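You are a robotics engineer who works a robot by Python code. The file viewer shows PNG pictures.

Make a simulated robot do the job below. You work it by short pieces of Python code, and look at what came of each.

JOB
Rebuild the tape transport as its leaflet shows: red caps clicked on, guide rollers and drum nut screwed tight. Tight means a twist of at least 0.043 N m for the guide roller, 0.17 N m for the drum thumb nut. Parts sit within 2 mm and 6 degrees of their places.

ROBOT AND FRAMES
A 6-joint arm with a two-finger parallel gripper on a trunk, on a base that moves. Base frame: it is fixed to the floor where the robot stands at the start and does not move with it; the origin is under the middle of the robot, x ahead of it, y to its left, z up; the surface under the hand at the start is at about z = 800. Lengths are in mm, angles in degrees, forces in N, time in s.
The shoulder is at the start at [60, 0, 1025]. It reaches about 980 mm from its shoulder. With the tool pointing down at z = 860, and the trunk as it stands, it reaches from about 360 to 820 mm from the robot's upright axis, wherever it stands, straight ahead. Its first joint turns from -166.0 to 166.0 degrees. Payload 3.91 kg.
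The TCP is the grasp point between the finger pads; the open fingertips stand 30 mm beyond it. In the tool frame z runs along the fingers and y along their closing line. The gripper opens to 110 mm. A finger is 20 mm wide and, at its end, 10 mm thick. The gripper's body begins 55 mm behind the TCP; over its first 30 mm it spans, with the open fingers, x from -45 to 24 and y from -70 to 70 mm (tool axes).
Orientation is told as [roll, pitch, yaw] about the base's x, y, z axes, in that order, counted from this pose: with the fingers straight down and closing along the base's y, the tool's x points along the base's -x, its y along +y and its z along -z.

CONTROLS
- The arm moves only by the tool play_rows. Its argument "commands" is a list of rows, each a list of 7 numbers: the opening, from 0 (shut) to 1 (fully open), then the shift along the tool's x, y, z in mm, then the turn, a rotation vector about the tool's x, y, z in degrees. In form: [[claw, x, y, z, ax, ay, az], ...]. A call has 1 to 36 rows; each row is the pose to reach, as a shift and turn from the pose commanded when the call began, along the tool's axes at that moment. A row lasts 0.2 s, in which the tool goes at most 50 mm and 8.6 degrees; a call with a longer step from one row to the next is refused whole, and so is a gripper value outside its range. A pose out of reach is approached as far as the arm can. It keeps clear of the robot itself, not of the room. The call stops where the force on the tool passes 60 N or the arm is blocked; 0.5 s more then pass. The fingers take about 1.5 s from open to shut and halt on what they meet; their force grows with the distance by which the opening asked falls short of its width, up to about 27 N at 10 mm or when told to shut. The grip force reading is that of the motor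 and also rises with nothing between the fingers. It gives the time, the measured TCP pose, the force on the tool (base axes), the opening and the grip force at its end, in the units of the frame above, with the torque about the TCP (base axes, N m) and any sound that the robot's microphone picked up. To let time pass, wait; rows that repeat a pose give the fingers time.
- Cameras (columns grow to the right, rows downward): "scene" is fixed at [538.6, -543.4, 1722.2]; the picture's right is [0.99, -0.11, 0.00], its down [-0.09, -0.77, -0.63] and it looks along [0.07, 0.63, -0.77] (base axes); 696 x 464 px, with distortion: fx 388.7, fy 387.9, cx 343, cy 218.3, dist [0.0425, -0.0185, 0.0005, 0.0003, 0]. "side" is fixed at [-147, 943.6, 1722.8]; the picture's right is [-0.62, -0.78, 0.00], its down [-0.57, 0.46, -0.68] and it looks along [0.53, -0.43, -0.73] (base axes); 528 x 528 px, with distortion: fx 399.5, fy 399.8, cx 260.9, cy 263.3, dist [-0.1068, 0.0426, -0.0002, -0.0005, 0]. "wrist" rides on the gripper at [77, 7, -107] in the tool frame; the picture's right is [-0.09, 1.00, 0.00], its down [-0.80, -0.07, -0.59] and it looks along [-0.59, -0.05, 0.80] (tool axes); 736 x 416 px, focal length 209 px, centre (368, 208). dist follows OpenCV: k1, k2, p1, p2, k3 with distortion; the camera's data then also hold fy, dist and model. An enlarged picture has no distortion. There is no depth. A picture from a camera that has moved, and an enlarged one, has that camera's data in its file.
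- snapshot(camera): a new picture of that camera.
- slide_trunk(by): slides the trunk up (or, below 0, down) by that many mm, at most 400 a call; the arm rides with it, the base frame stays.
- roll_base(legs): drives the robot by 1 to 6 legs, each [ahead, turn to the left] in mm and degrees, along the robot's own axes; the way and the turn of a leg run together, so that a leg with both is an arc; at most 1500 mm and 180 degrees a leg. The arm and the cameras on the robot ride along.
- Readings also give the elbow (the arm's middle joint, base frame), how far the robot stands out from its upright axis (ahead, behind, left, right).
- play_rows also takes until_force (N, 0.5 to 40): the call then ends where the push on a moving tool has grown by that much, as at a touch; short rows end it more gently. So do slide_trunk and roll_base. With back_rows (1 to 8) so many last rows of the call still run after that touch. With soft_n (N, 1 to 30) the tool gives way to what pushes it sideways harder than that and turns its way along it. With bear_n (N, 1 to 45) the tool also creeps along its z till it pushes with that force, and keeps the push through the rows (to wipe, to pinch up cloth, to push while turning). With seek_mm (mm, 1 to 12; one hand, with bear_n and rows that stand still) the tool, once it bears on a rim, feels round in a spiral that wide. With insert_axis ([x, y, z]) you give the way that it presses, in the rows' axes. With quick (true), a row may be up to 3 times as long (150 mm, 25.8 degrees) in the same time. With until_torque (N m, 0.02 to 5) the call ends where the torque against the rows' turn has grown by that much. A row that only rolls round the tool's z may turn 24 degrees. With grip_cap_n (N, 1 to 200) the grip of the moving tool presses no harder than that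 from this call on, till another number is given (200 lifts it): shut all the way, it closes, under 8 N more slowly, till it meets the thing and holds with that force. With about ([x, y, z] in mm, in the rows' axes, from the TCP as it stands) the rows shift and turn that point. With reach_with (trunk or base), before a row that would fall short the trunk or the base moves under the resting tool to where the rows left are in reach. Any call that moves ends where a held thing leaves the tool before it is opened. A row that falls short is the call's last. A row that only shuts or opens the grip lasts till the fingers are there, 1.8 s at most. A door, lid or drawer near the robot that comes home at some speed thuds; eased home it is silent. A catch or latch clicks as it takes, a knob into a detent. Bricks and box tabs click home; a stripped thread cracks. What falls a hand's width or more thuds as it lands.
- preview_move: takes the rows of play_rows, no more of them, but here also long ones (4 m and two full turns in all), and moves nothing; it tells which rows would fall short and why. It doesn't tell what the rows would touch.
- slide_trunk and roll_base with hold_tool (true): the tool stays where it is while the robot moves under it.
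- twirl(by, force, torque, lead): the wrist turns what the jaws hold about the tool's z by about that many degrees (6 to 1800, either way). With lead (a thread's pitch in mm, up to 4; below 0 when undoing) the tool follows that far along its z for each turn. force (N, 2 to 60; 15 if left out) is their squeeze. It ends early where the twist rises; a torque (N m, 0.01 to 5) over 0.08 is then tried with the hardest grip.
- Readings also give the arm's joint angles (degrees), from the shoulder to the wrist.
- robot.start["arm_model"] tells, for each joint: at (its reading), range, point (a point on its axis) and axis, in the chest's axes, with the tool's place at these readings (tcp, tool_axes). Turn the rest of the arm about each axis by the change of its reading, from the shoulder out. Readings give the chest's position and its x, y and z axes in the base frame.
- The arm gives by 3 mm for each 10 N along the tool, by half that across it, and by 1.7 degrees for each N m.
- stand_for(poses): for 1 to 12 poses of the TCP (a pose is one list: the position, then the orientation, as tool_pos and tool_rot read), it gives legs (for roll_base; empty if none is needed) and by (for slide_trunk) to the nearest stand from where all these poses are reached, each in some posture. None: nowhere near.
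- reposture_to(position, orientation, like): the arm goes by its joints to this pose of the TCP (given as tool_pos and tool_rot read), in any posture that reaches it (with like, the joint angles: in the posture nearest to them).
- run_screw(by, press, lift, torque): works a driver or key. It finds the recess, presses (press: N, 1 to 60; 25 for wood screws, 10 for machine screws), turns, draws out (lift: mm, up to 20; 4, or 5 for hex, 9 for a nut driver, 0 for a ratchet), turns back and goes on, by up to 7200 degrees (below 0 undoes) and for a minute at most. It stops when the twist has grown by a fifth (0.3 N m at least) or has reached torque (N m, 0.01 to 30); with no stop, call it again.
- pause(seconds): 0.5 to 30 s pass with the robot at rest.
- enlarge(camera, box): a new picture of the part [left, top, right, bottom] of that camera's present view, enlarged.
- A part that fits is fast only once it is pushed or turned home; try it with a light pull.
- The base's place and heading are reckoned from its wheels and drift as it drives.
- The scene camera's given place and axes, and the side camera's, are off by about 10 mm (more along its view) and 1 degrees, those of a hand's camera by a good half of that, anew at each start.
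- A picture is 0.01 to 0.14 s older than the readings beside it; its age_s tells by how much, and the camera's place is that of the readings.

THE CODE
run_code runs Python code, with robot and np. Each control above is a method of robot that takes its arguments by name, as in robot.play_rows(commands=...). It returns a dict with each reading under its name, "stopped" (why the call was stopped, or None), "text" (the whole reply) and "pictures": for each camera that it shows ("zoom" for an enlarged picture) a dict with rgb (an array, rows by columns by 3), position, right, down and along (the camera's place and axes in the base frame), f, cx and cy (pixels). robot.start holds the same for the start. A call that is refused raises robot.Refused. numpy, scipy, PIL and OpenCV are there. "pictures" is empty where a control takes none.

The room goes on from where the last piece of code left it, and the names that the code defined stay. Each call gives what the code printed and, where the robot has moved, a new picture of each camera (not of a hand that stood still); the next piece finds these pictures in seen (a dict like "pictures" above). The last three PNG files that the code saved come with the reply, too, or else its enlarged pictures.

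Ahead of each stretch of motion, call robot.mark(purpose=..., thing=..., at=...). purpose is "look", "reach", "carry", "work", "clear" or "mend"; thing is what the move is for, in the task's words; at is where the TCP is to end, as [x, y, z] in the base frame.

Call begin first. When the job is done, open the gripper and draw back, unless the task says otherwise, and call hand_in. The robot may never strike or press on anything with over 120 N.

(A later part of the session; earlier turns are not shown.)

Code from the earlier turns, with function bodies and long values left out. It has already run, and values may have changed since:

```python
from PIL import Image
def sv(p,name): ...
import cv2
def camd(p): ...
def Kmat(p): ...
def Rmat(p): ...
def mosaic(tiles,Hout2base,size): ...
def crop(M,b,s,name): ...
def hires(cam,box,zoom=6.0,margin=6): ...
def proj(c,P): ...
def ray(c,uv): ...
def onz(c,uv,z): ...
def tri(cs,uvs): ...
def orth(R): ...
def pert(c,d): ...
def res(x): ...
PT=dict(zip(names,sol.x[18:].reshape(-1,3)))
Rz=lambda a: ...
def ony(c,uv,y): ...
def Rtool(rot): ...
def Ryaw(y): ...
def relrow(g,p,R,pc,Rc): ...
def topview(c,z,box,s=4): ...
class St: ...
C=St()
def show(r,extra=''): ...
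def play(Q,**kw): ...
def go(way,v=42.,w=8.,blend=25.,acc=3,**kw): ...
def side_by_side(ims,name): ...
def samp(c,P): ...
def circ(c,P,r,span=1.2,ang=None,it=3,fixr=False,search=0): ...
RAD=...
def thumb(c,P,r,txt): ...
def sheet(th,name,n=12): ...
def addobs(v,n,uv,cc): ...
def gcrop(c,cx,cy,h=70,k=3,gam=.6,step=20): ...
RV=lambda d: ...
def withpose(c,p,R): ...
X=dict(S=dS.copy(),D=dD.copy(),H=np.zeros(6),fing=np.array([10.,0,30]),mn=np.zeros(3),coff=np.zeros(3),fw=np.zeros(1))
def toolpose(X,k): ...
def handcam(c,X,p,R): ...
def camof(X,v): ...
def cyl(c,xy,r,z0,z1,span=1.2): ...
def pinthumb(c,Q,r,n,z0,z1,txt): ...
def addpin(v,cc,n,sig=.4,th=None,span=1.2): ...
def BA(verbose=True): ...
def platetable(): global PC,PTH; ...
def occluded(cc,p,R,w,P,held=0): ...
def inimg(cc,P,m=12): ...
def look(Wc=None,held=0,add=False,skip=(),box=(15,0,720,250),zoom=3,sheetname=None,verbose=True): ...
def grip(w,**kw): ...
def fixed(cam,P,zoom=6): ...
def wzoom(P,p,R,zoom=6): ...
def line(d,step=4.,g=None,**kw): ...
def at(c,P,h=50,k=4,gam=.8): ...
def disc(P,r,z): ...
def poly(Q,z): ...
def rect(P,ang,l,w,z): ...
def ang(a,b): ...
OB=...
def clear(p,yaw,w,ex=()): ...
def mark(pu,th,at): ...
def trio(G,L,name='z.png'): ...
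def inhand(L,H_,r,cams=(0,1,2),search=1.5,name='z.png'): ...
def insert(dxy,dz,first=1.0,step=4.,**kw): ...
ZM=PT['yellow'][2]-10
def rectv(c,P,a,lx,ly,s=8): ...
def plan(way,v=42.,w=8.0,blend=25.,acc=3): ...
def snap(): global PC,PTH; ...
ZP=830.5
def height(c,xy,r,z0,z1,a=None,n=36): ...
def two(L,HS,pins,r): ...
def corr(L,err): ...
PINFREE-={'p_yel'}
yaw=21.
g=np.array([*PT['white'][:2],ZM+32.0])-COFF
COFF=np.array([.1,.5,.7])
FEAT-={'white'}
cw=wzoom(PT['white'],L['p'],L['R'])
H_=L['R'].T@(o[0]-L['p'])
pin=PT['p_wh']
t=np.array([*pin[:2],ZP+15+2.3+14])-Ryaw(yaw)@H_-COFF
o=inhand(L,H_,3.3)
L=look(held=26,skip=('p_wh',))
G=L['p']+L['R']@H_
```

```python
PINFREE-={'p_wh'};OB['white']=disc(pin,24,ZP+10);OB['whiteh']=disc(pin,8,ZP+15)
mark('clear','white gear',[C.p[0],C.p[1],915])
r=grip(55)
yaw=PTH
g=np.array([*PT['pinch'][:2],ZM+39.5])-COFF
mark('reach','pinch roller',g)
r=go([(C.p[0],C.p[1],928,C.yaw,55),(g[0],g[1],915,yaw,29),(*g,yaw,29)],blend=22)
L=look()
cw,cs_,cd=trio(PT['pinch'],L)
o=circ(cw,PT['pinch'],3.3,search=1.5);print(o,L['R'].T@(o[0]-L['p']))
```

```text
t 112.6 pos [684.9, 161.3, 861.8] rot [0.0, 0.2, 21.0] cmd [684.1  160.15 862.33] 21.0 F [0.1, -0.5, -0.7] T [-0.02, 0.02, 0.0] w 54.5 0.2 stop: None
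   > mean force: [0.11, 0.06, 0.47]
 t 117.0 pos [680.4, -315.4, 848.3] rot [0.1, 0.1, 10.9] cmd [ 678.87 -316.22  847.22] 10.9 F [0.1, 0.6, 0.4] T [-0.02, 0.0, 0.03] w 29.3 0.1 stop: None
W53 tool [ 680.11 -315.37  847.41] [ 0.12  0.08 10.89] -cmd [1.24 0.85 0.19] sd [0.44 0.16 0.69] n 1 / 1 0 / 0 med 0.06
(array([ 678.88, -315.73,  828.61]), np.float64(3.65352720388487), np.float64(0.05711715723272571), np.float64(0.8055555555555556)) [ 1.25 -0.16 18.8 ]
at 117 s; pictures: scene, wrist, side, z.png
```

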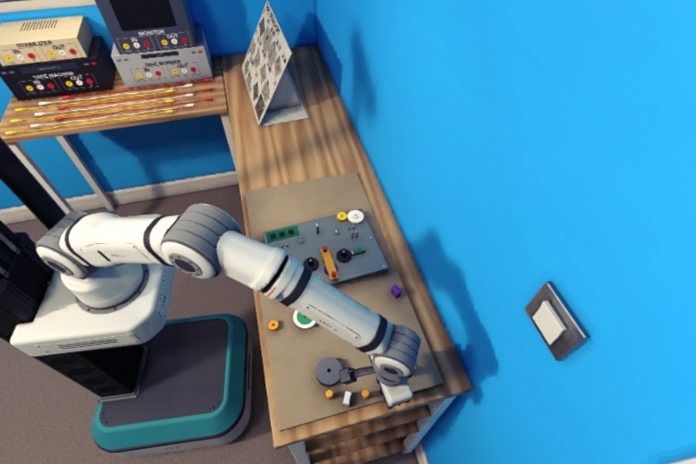

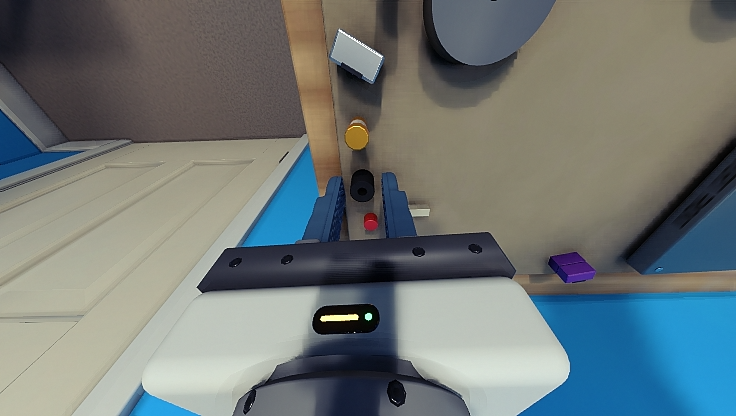

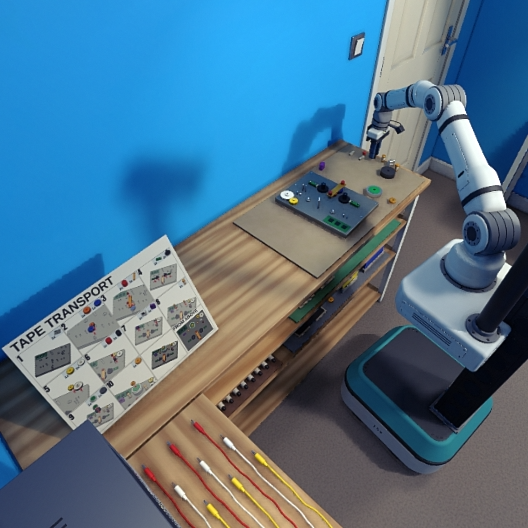

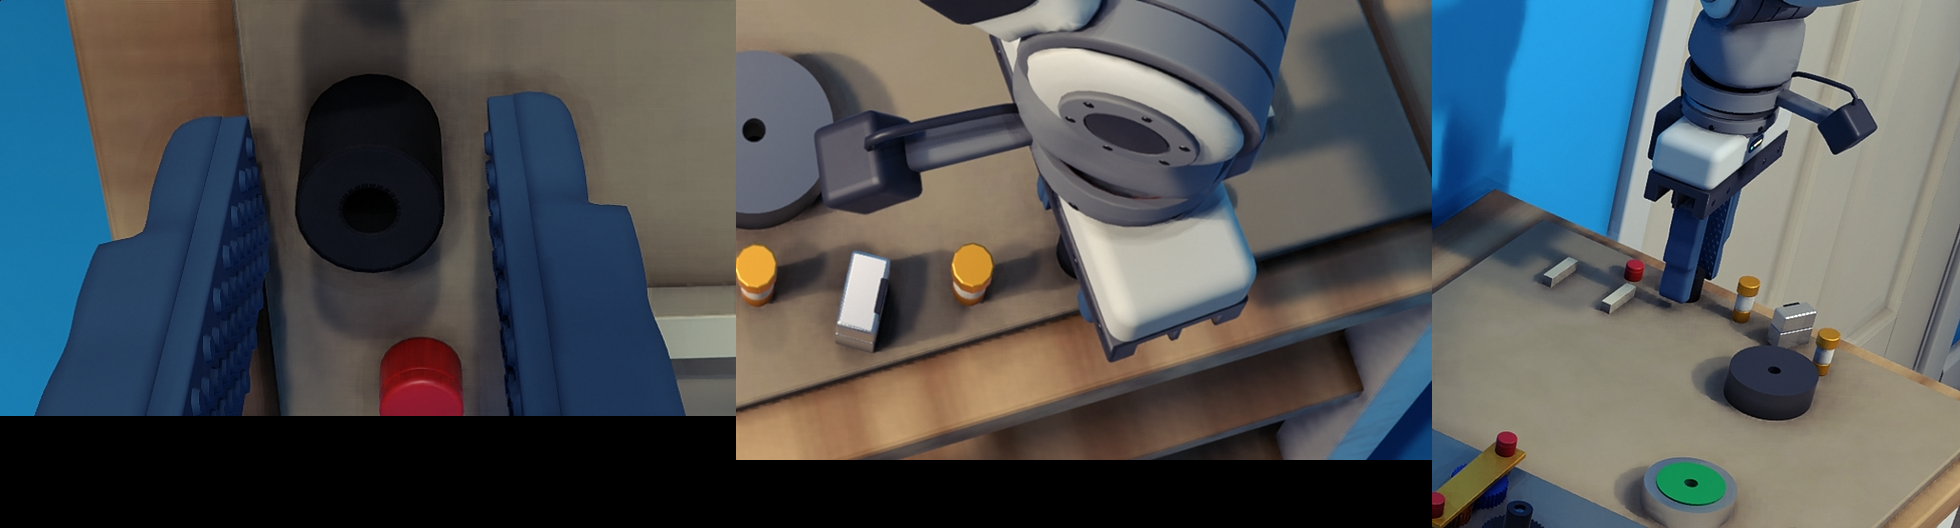

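```python
LS=L
r=grip(8)
FEAT-={'pinch'};OB.pop('pinch')
L=look(held=11);cw=wzoom(PT['pinch'],L['p'],L['R']);o=circ(cw,PT['pinch'],3.5,search=1.5);H_=L['R'].T@(o[0]-L['p']);print(H_,o)
H_=np.array([1.25,0,19.1])
pin=PT['p_pinch'];mark('carry','pinch roller',[pin[0],pin[1],870])
t=np.array([*pin[:2],ZP+28+2.3+20.1])-Ryaw(yaw)@H_-COFF
r=go([(C.p[0],C.p[1],930,yaw,C.g),(t[0],t[1],935,yaw,C.g),(*t,yaw,C.g)],blend=28)
L=look(held=12,skip=('p_pinch','p_cap'),sheetname='th.png')
o=inhand(L,H_,3.5,cams=(0,));print('pin',pin,corr(L,o[0]-pin))
def lateral(G,r,z0,z1,cam='scene'):
    c=fixed(cam,G);Q,rr,n,q=cyl(c,G,r,z0,z1,1.5);print(cam,'lateral',((Q-G)@n).round(2),'along',n.round(2),'r',round(rr,2),'q',round(q));return pinthumb(c,Q,rr,n,z0,z1,cam)
G=o[0];sheet([lateral(G,9.4,G[2]-19,G[2]-13,c) for c in('scene','side')],'th.png',2)
```

```text
t 117.7 pos [679.8, -315.3, 847.8] rot [0.1, 0.1, 10.9] cmd [ 678.87 -316.22  847.22] 10.9 F [0.8, 0.6, 1.2] T [0.01, 0.04, -0.02] w 17.5 27.2 stop: None
   > mean force: [-0.07, 0.07, 0.07]
W54 tool [ 679.91 -315.39  847.36] [ 0.14  0.17 10.92] -cmd [1.04 0.83 0.14] sd [0.8 0.8 0.8] n 0 / 0 0 / 0 med None
[ 1.16  0.18 18.75] (array([ 678.68, -315.4 ,  828.61]), np.float64(3.6627479236352873), np.float64(0.06405266923361179), np.float64(0.75))
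 t 121.5 pos [677.1, 93.3, 899.6] rot [0.1, 0.1, 10.9] cmd [677.22  91.7  899.3 ] 10.9 F [0.0, -0.3, -0.1] T [0.02, -0.03, 0.0] w 17.5 26.8 stop: None
W55 tool [676.55  92.7  900.23] [ 0.15  0.12 10.87] -cmd [-0.68  1.    0.93] sd [0.14 0.14 0.27] n 2 / 2 3 / 3 med 0.17
wrist [675.56  92.65 881.13] r 3.70 q 0.74 tool [ 0.93  0.08 19.1 ]
pin [676.1   91.96 856.91] [ 0.18 -0.39]
scene lateral -0.92 along [-0.98  0.19  0.  ] r 9.51 q 0
side lateral 1.01 along [0.72 0.7  0.  ] r 9.61 q 1
at 122 s; pictures: scene, wrist, side, z.png, th.png
```

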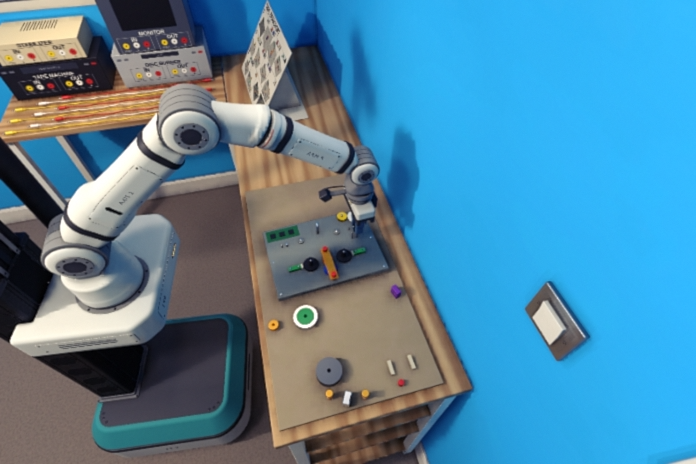

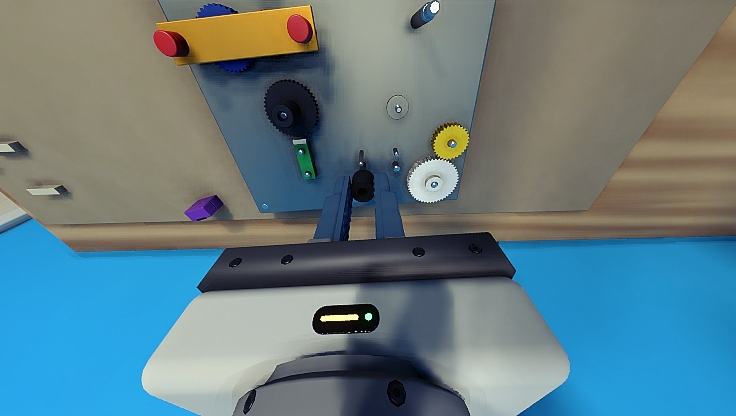

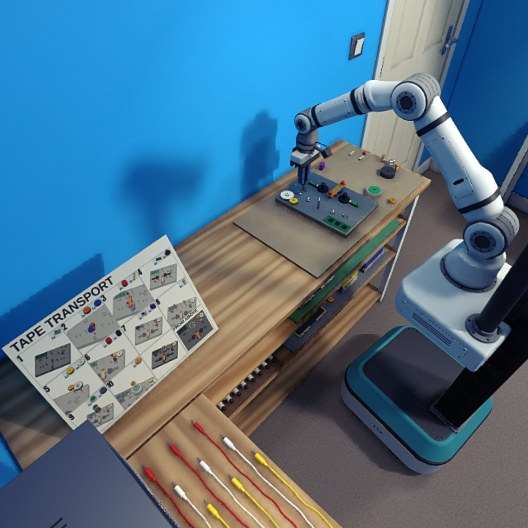

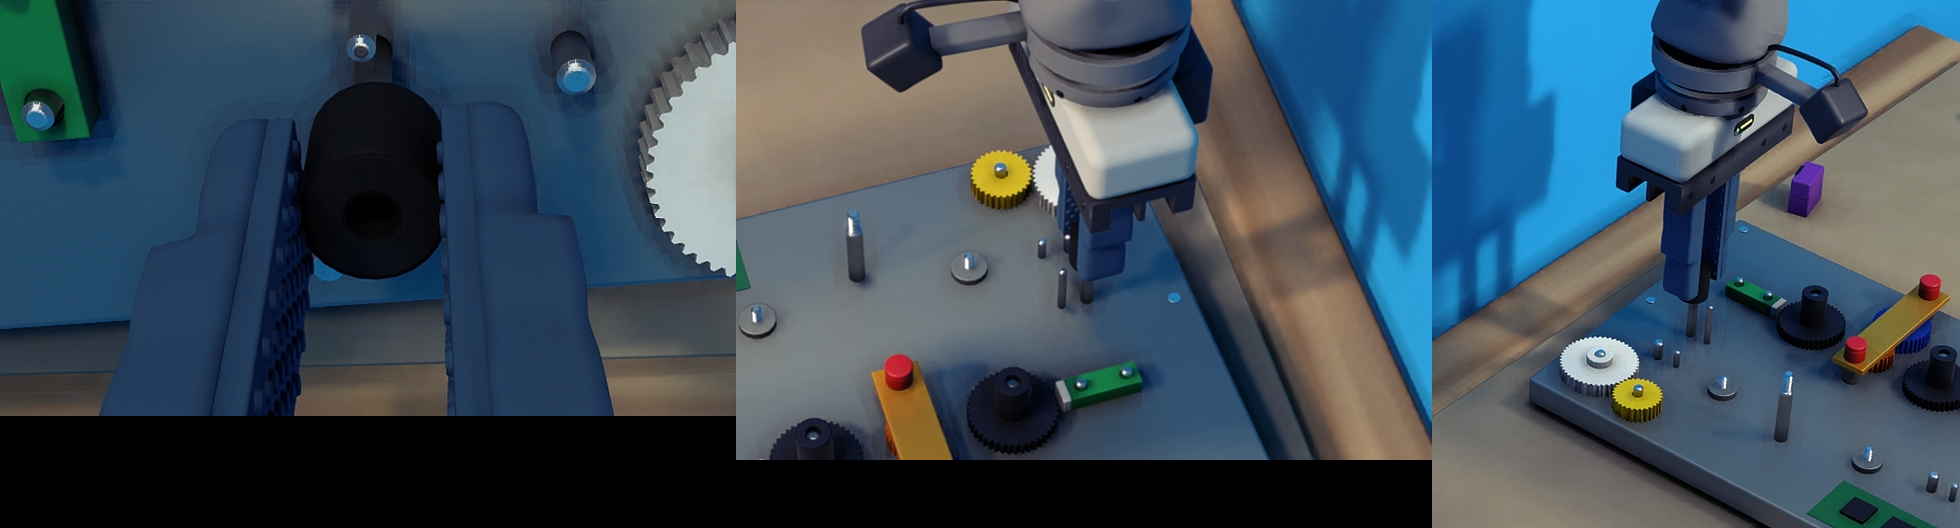

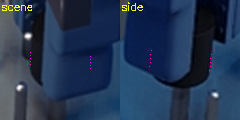

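```python
c=LS['cam'];a0=ang(c['position'],PT['pinch'])
print(circ(c,PT['pinch'],9.2,ang=a0+np.linspace(-100,100,41)),PT['pinch'])
cw=wzoom(G,L['p'],L['R']);a0=ang(cw['position'],G)
print(circ(cw,G,9.2,ang=a0+np.linspace(-50,50,41),fixr=True),circ(cw,G-[0,0,20],9.2,ang=a0+180+np.linspace(-50,50,41),fixr=True))
print(circ(c,PT['pinch'],9.2,ang=a0+np.linspace(-50,50,41),fixr=True),circ(c,PT['pinch']-[0,0,20],9.2,ang=a0+180+np.linspace(-50,50,41),fixr=True))
sheet([gcrop(cw,370,190,110,3,.5,20)],'th.png',1)
```

```text
(array([ 679.26, -315.74,  828.61]), np.float64(9.403530932047543), np.float64(0.020282536838456107), np.float64(1.0)) [ 678.97 -315.72  828.61]
(array([676.16,  92.77, 881.13]), 9.2, np.float64(0.020083739823406794), np.float64(1.0)) (array([675.76,  92.92, 861.13]), 9.2, np.float64(0.020856461531023416), np.float64(1.0))
(array([ 679.49, -315.71,  828.61]), 9.2, np.float64(0.0194277517356302), np.float64(1.0)) (array([ 679.04, -315.77,  808.61]), 9.2, np.float64(0.019879866047956204), np.float64(1.0))
at 122 s; pictures: th.png
```

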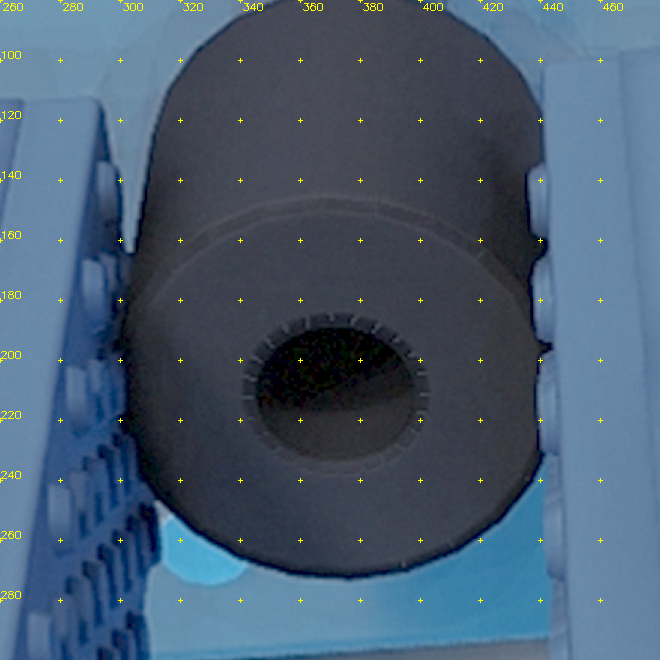

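```python
r=insert((-.2,-.5),31.0,until_force=10,step=4.6)
L=look(held=12,skip=('p_pinch','p_cap'));G=L['p']+L['R']@H_;print(G,pin);_=trio(G,L)
```

```text
t 122.9 pos [678.5, 91.2, 895.0] rot [0.1, 0.2, 10.9] cmd [677.02  91.2  868.3 ] 10.9 F [-2.0, 1.2, -0.2] T [0.03, 0.11, 0.01] w 17.5 27.0 stop: stopped in row 5: the force on the tool changed by as much as was asked; the commanded pose now lies on the row's line, as far along as the tool got
   > stopped in row 5: the force on the tool changed by as much as was asked; the commanded pose now lies on the row's line, as far along as the tool got
W56 tool [676.86  91.61 895.31] [ 0.17  0.25 10.87] -cmd [-0.16  0.41 27.01] sd [0.13 0.13 0.25] n 2 / 2 3 / 3 med 0.14
[675.54  91.41 876.22] [676.1   91.96 856.91]
at 123 s; pictures: scene, wrist, side, z.png
```

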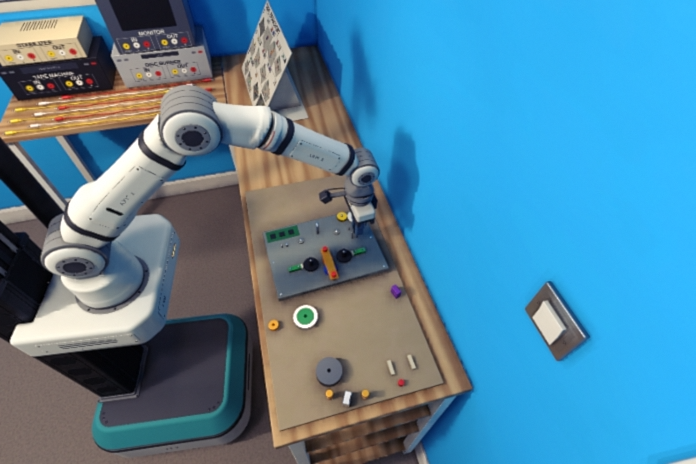

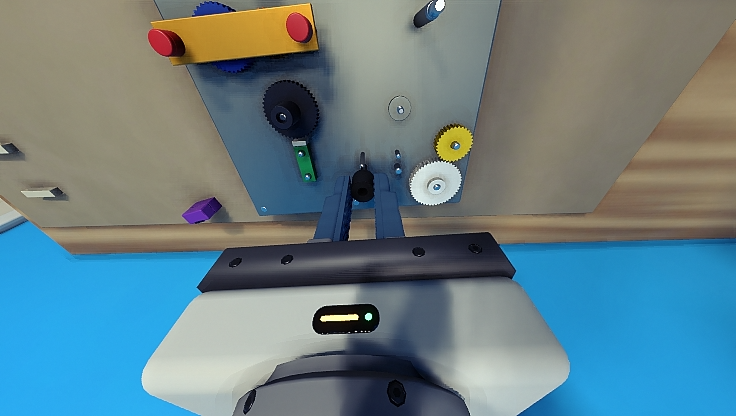

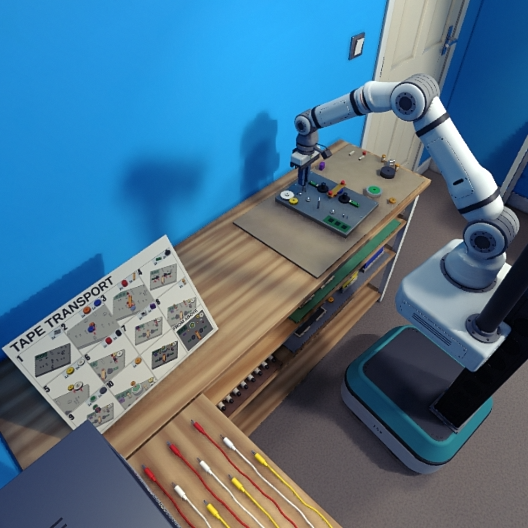

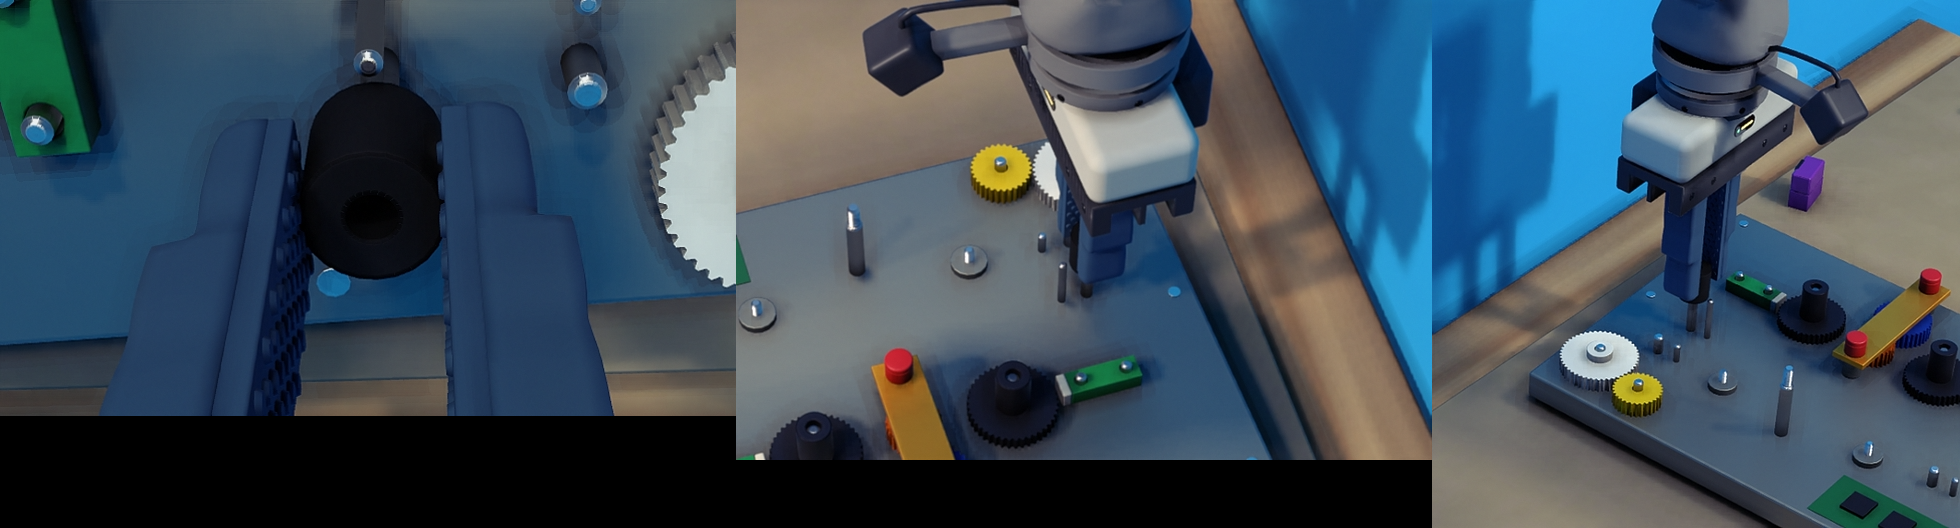

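```python
C.p[2]=894.6
r=insert((-.55,.35),26.0,first=0,until_force=10,step=4.4)
L=look(held=12,skip=('p_pinch','p_cap'));G=L['p']+L['R']@H_;print(G,pin);_=trio(G,L)
```

```text
t 124.8 pos [677.5, 91.5, 868.4] rot [0.1, 0.1, 10.9] cmd [676.47  91.55 868.6 ] 10.9 F [0.1, -0.3, -0.8] T [0.0, 0.0, 0.01] w 17.5 26.6 stop: None
W57 tool [676.47  92.11 869.77] [ 0.09  0.11 10.9 ] -cmd [-0.    0.56  1.17] sd [0.1  0.12 0.33] n 2 / 2 1 / 1 med 0.1
[675.2   91.89 850.68] [676.1   91.96 856.91]
at 125 s; pictures: scene, wrist, side, z.png
```

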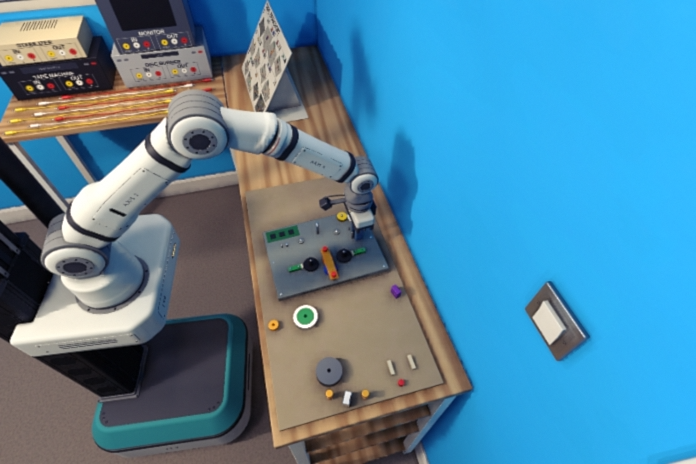

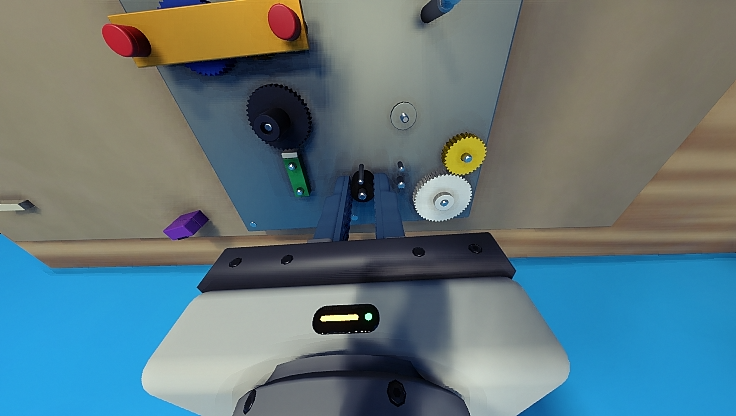

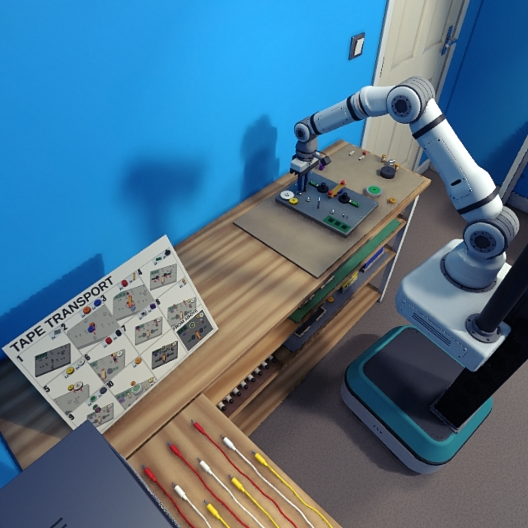

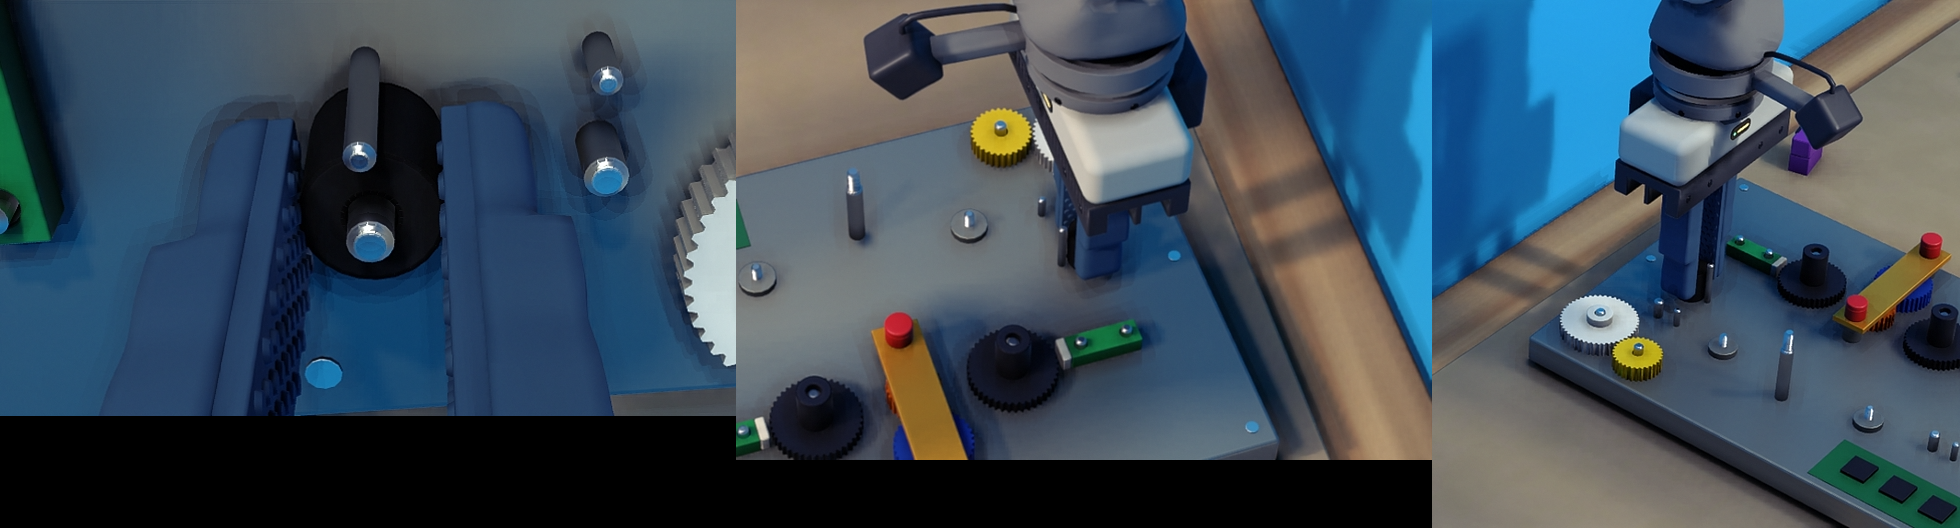

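```python
PINFREE-={'p_pinch'};OB['pinch']=disc(pin,9.4,ZP+20)
cands=[(y,clear([*PT['capC'][:2],ZM+32.3],y,21,['capC'])) for y in(-79,-60,-40,-20,-10,0,11,21)]
for c in cands: print(c)
for y in(-79,-40,-20,0,11): print(y,clear([*pin[:2],ZP+20+32.5],y,21,['p_pinch']))
```

```text
(-79, [(11.5, 'blk1'), (17.4, 'blk2'), (51.7, 'gB')])
(-60, [(15.3, 'blk1'), (19.2, 'blk2'), (49.9, 'gB')])
(-40, [(10.6, 'blk1'), (18.9, 'blk2'), (51.8, 'gB')])
(-20, [(6.2, 'blk1'), (17.6, 'blk2'), (57.9, 'gB')])
(-10, [(3.4, 'blk1'), (19.3, 'blk2'), (62.1, 'gB')])
(0, [(0.1, 'blk1'), (22.1, 'blk2'), (66.3, 'gB')])
(11, [(0.2, 'blk1'), (25.9, 'blk2'), (68.7, 'gB')])
(21, [(1.0, 'blk1'), (28.7, 'blk2'), (67.2, 'gB')])
-79 [(0.0, 'p_cap'), (46.0, 'rR'), (50.3, 'p_rR')]
-40 [(0.0, 'p_cap'), (46.3, 'rR'), (50.6, 'p_rR')]
-20 [(2.3, 'p_cap'), (44.8, 'rR'), (49.2, 'p_rR')]
0 [(6.5, 'p_cap'), (44.7, 'rR'), (49.1, 'p_rR')]
11 [(8.7, 'p_cap'), (46.4, 'rR'), (50.8, 'p_rR')]
at 125 s; pictures: none, as the robot has not moved
```

```python
mark('clear','pinch roller',[C.p[0],C.p[1],915])
r=grip(25)
g=np.array([*PT['capC'][:2],ZM+32.3])-COFF
mark('reach','red cap',g)
r=go([(C.p[0],C.p[1],925,C.yaw,25),(g[0],g[1],905,-35,22),(*g,-35,22)],blend=22)
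L=look()
cw,cs_,cd=trio(PT['capC'],L)
def rim(c,G,r,h,rt=None):
    """centre of an upright cylinder from its far top edge and near bottom edge"""
    a0=ang(c['position'],G);A=circ(c,G,r if rt is None else rt,ang=a0+np.linspace(-50,50,41),fixr=True);B=circ(c,np.array(G)-[0,0,h],r,ang=a0+180+np.linspace(-50,50,41),fixr=True)
    print('  rim',A[0],round(A[3],2),B[0],round(B[3],2));return np.array([*((A[0]+B[0])/2)[:2],G[2]])
G=rim(cw,[*PT['capC'][:2],819.3],6.3,10.9);print(G,PT['capC'],L['R'].T@(G-L['p']))
```

```text
t 125.6 pos [677.8, 91.5, 868.0] rot [0.1, 0.1, 10.9] cmd [676.47  91.55 868.6 ] 10.9 F [0.0, 0.4, 0.2] T [0.02, 0.0, 0.0] w 24.4 0.1 stop: None
   > mean force: [-0.53, -0.25, 0.36]
 t 129.5 pos [720.5, -304.9, 839.8] rot [-0.1, -0.2, -34.9] cmd [ 719.62 -304.78  840.02] -35.0 F [0.4, 0.1, -0.4] T [0.05, -0.02, 0.02] w 22.8 0.0 stop: None
W58 tool [ 721.61 -304.54  840.31] [ -0.05  -0.22 -34.97] -cmd [2.   0.24 0.29] sd [0.46 0.41 0.76] n 1 / 1 0 / 0 med 0.28
  rim [ 719.39 -303.88  819.3 ] 0.95 [ 719.48 -304.25  808.4 ] 1.0
[ 719.44 -304.07  819.3 ] [ 719.72 -304.28  819.01] [ 2.14 -0.84 21.01]
at 130 s; pictures: scene, wrist, side, z.png
```

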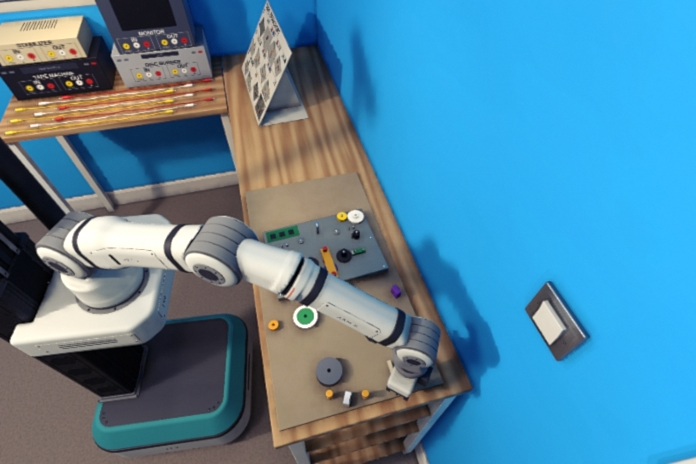

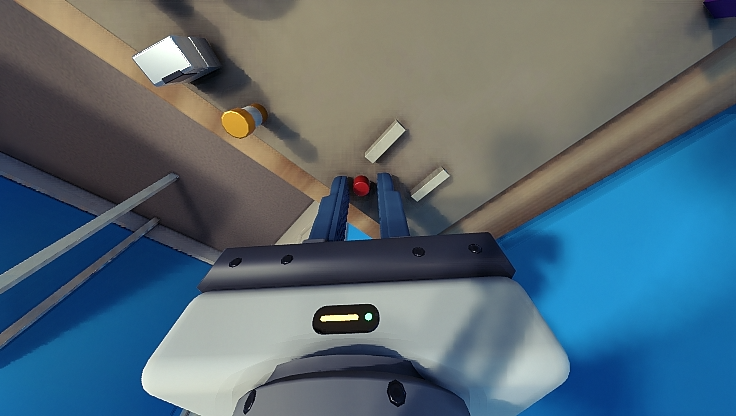

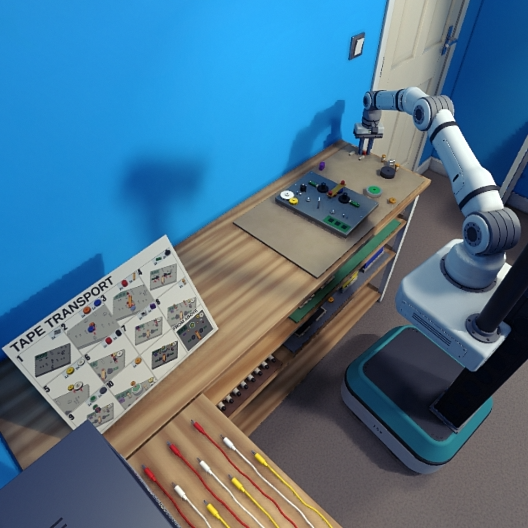

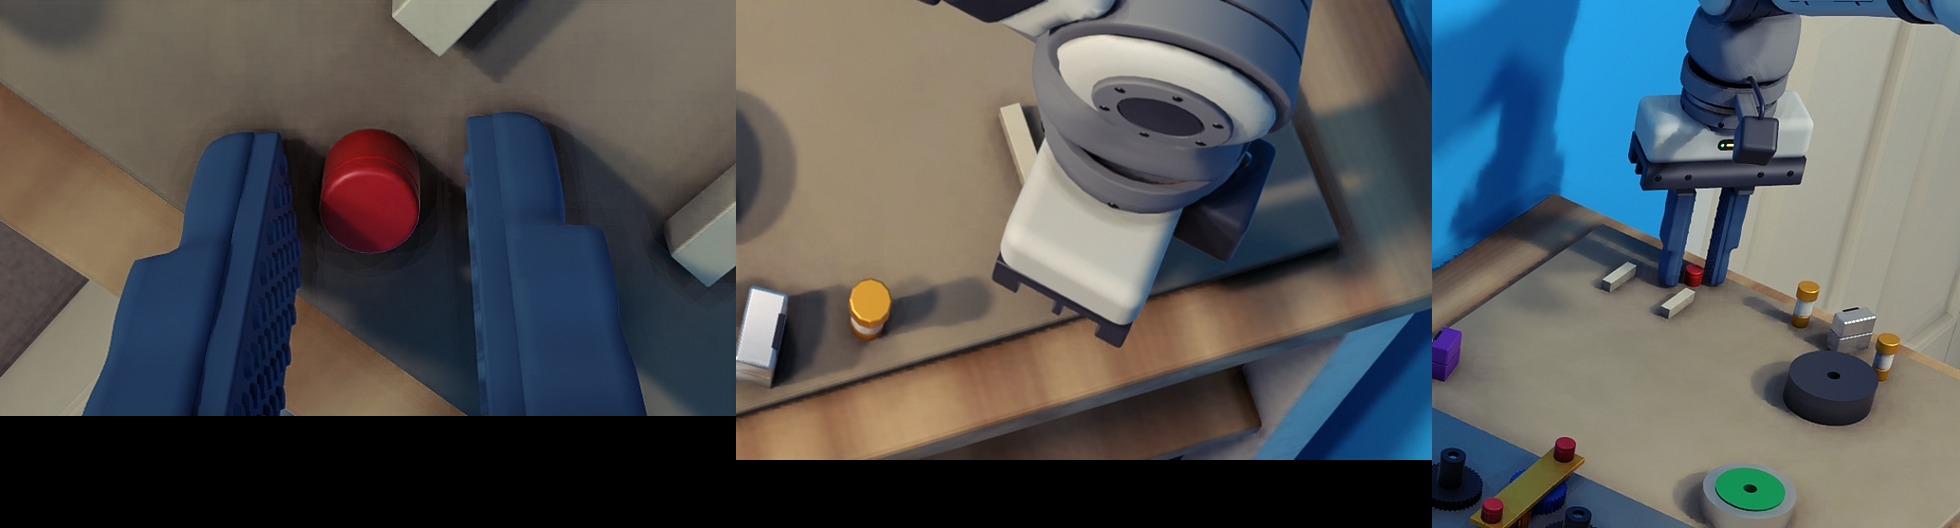

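```python
th=[]
for n in('gA','gB'):
    cs=[camof(X,v) for v in('S0','D0','W2')]+([camof(X,'W0')] if n=='gB' else [camof(X,'W10')]);P=PT[n].copy()
    for it in range(3):
        os_=[circ(c,P,7.1,span=1.0,search=1.2 if it==0 else 0) for c in cs];P=tri(cs,[proj(c,o[0])[0] for c,o in zip(cs,os_)])
    print(n,P,P-PT[n],[(o[0].round(2).tolist(),round(o[1],2),round(o[3],2)) for o in os_]);th+=[thumb(c,o[0],o[1],n) for c,o in zip(cs,os_)]
    PT[n]=P;RAD[n]=7.1
sheet(th,'th.png',8)
FEAT|={'gA','gB'}
r=grip(2)
FEAT-={'capC'};OB.pop('capC')
L=look(held=8);cw=wzoom(PT['capC'],L['p'],L['R'])
G=rim(cw,[*PT['capC'][:2],819.3],6.3,10.9);print(G,PT['capC'],L['R'].T@(G-L['p']))
cd=fixed('side',G);tips=L['p']+np.array([[9.85,s*(r['gripper_width']/2+.76),30] for s in(-1,1)])@L['R'].T
t_=gcrop(cd,*proj(cd,G)[0],40,8,.7,10);u0=(proj(cd,G)[0]-40).astype(int)
for u in proj(cd,tips): cv2.drawMarker(t_,tuple(((u-u0)*8).astype(int).tolist()),(255,0,255),cv2.MARKER_CROSS,12)
Image.fromarray(t_).save('f.png')
```

```text
gA [ 559.39 -313.95  838.43] [-0.33 -0.17  0.5 ] [([559.37, -314.17, 838.43], np.float64(7.03), np.float64(0.99)), ([559.53, -313.74, 838.43], np.float64(7.41), np.float64(0.61)), ([559.33, -313.9, 838.43], np.float64(6.97), np.float64(0.97)), ([559.15, -314.09, 838.43], np.float64(7.08), np.float64(0.81))]
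gB [ 635.64 -322.76  838.26] [-0.41 -0.38  1.25] [([635.56, -322.9, 838.26], np.float64(7.04), np.float64(0.88)), ([635.7, -322.52, 838.26], np.float64(7.53), np.float64(0.57)), ([635.49, -322.76, 838.26], np.float64(6.99), np.float64(0.82)), ([635.81, -322.84, 838.26], np.float64(7.23), np.float64(0.86))]
 t 130.3 pos [720.6, -304.9, 839.4] rot [-0.1, -0.2, -34.9] cmd [ 719.62 -304.78  840.02] -35.0 F [0.4, -0.4, -0.4] T [0.0, -0.03, 0.03] w 11.8 27.4 stop: None
   > mean force: [-0.07, 0.09, 0.14]
W59 tool [ 721.09 -304.64  839.6 ] [ -0.05  -0.22 -34.97] -cmd [ 1.47  0.14 -0.42] sd [0.18 0.47 0.69] n 1 / 1 0 / 0 med 0.06
  rim [ 719.76 -303.55  819.3 ] 0.95 [ 719.84 -303.78  808.4 ] 0.9
[ 719.8  -303.66  819.3 ] [ 719.72 -304.28  819.01] [ 1.7   0.08 20.29]
at 130 s; pictures: scene, wrist, side, th.png, f.png
```

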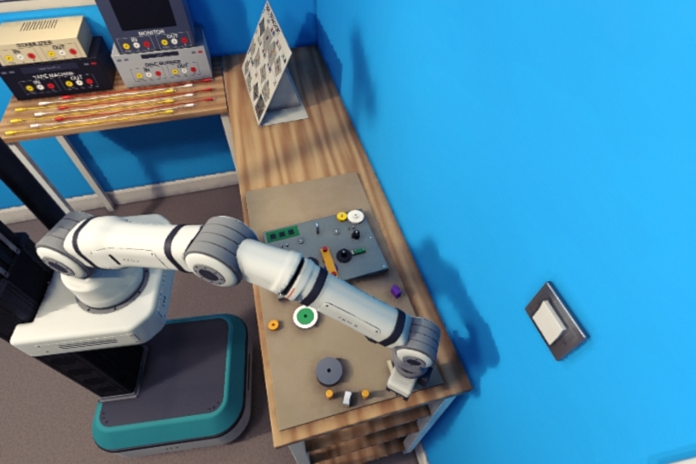

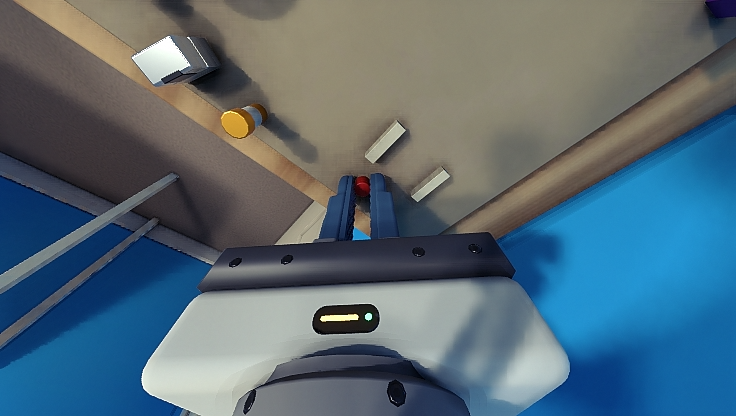

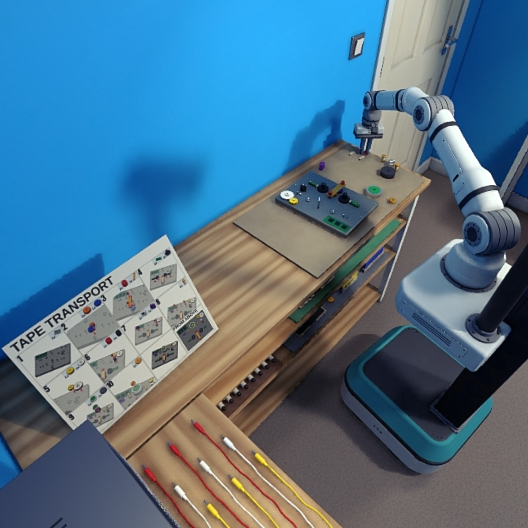

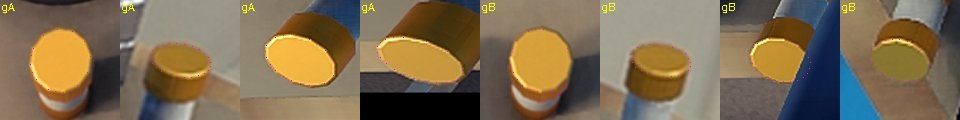

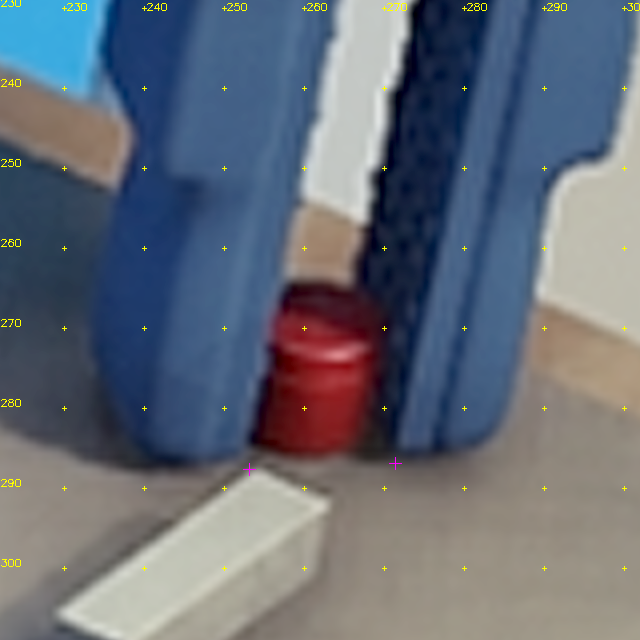

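```python
H_=np.array([2.1,0.05,21.0]);yaw=8.
mark('carry','red cap',[pin[0],pin[1],883])
t=np.array([*pin[:2],857.4+2.3+11])-Ryaw(yaw)@H_-COFF
r=go([(C.p[0],C.p[1],922,C.yaw+5,C.g),(t[0],t[1],926,yaw,C.g),(*t,yaw,C.g)],blend=28)
L=look(held=9,skip=('p_pinch','p_cap'),sheetname='th.png')
G=L['p']+L['R']@H_;cw,cs_,cd=trio(G,L)
G2=rim(cw,G,6.3,10.9);print(G,G2,L['R'].T@(G2-L['p']),'pin',pin,corr(L,G2-pin))
```

```text
t 134.2 pos [678.4, 90.5, 893.4] rot [0.1, -0.1, 8.1] cmd [678.08  91.71 891.  ] 8.0 F [-0.1, 0.6, -0.9] T [-0.01, 0.0, 0.02] w 11.8 27.3 stop: None
W60 tool [677.28  91.76 892.2 ] [ 0.12 -0.12  8.04] -cmd [-0.8   0.05  1.2 ] sd [0.13 0.15 0.34] n 2 / 2 2 / 2 med 0.22
  rim [675.78  91.65 871.2 ] 1.0 [675.81  91.68 860.3 ] 0.95
[675.23  91.56 871.2 ] [675.79  91.66 871.2 ] [ 1.53  0.07 21.  ] pin [676.1   91.96 856.91] [-0.11  0.17]
at 134 s; pictures: scene, wrist, side, th.png, z.png
```

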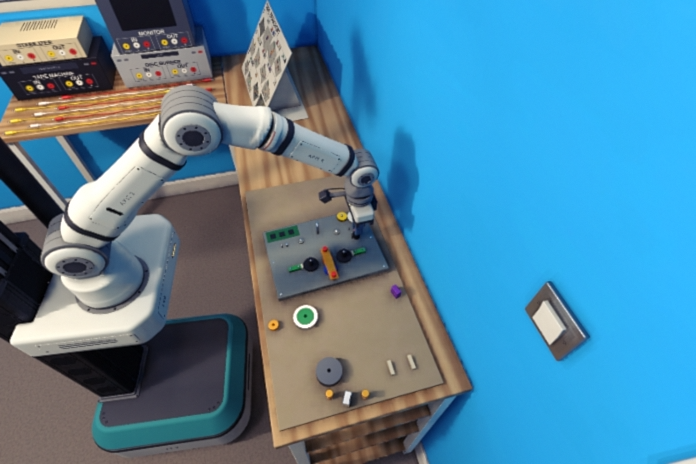

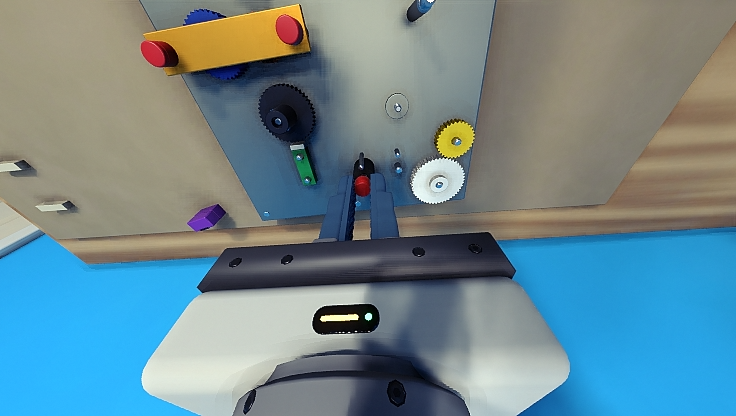

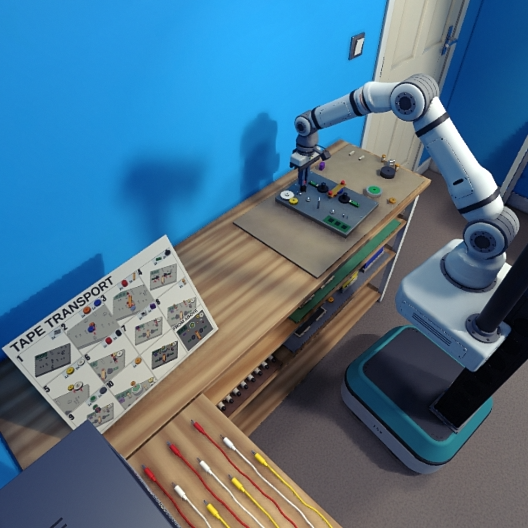

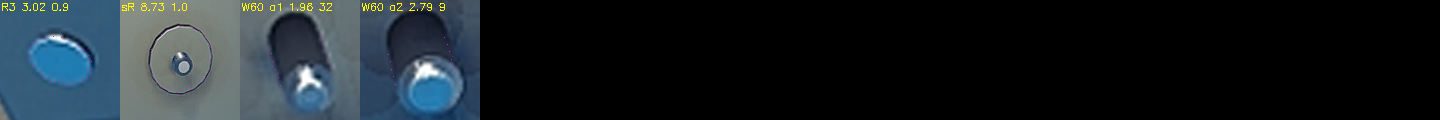

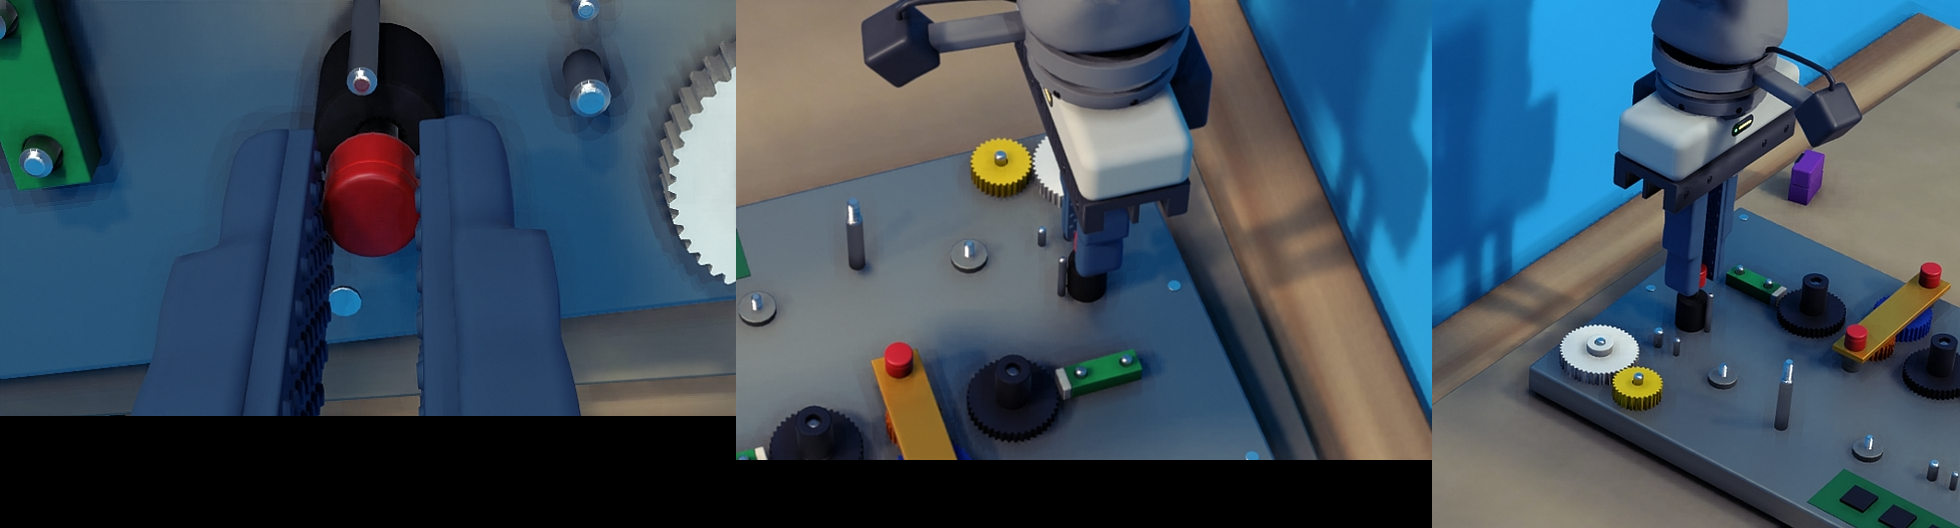

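```python
H_=np.array([1.55,0.05,21.0])
r=insert((0,.15),14.6,step=2.5,until_force=25)
if 'snap' in r['text'] and not r['stopped']:
    mark('work','red cap',C.p+[0,0,6.5])
    r=line([0,0,6.5],step=3.5)
L=look(held=9,skip=('p_pinch','p_cap'));G=L['p']+L['R']@H_;print(G);_=trio(G,L)
```

```text
t 136.0 pos [677.5, 90.6, 883.3] rot [0.0, -0.2, 8.1] cmd [678.08  91.86 876.4 ] 8.0 F [-1.5, -0.9, 9.6] T [-0.02, 0.1, 0.01] w 11.7 26.8 stop: None
   > heard: snap
 t 136.6 pos [677.6, 90.6, 883.4] rot [0.1, -0.1, 8.1] cmd [678.08  91.86 882.9 ] 8.0 F [-0.2, -1.0, -3.4] T [-0.02, 0.03, 0.05] w 11.7 27.2 stop: None
W61 tool [677.4   92.03 882.41] [ 0.09 -0.03  8.07] -cmd [-0.68  0.17 -0.49] sd [0.11 0.13 0.32] n 2 / 2 2 / 2 med 0.27
[675.86  91.9  861.41]
at 137 s; pictures: scene, wrist, side, z.png
```

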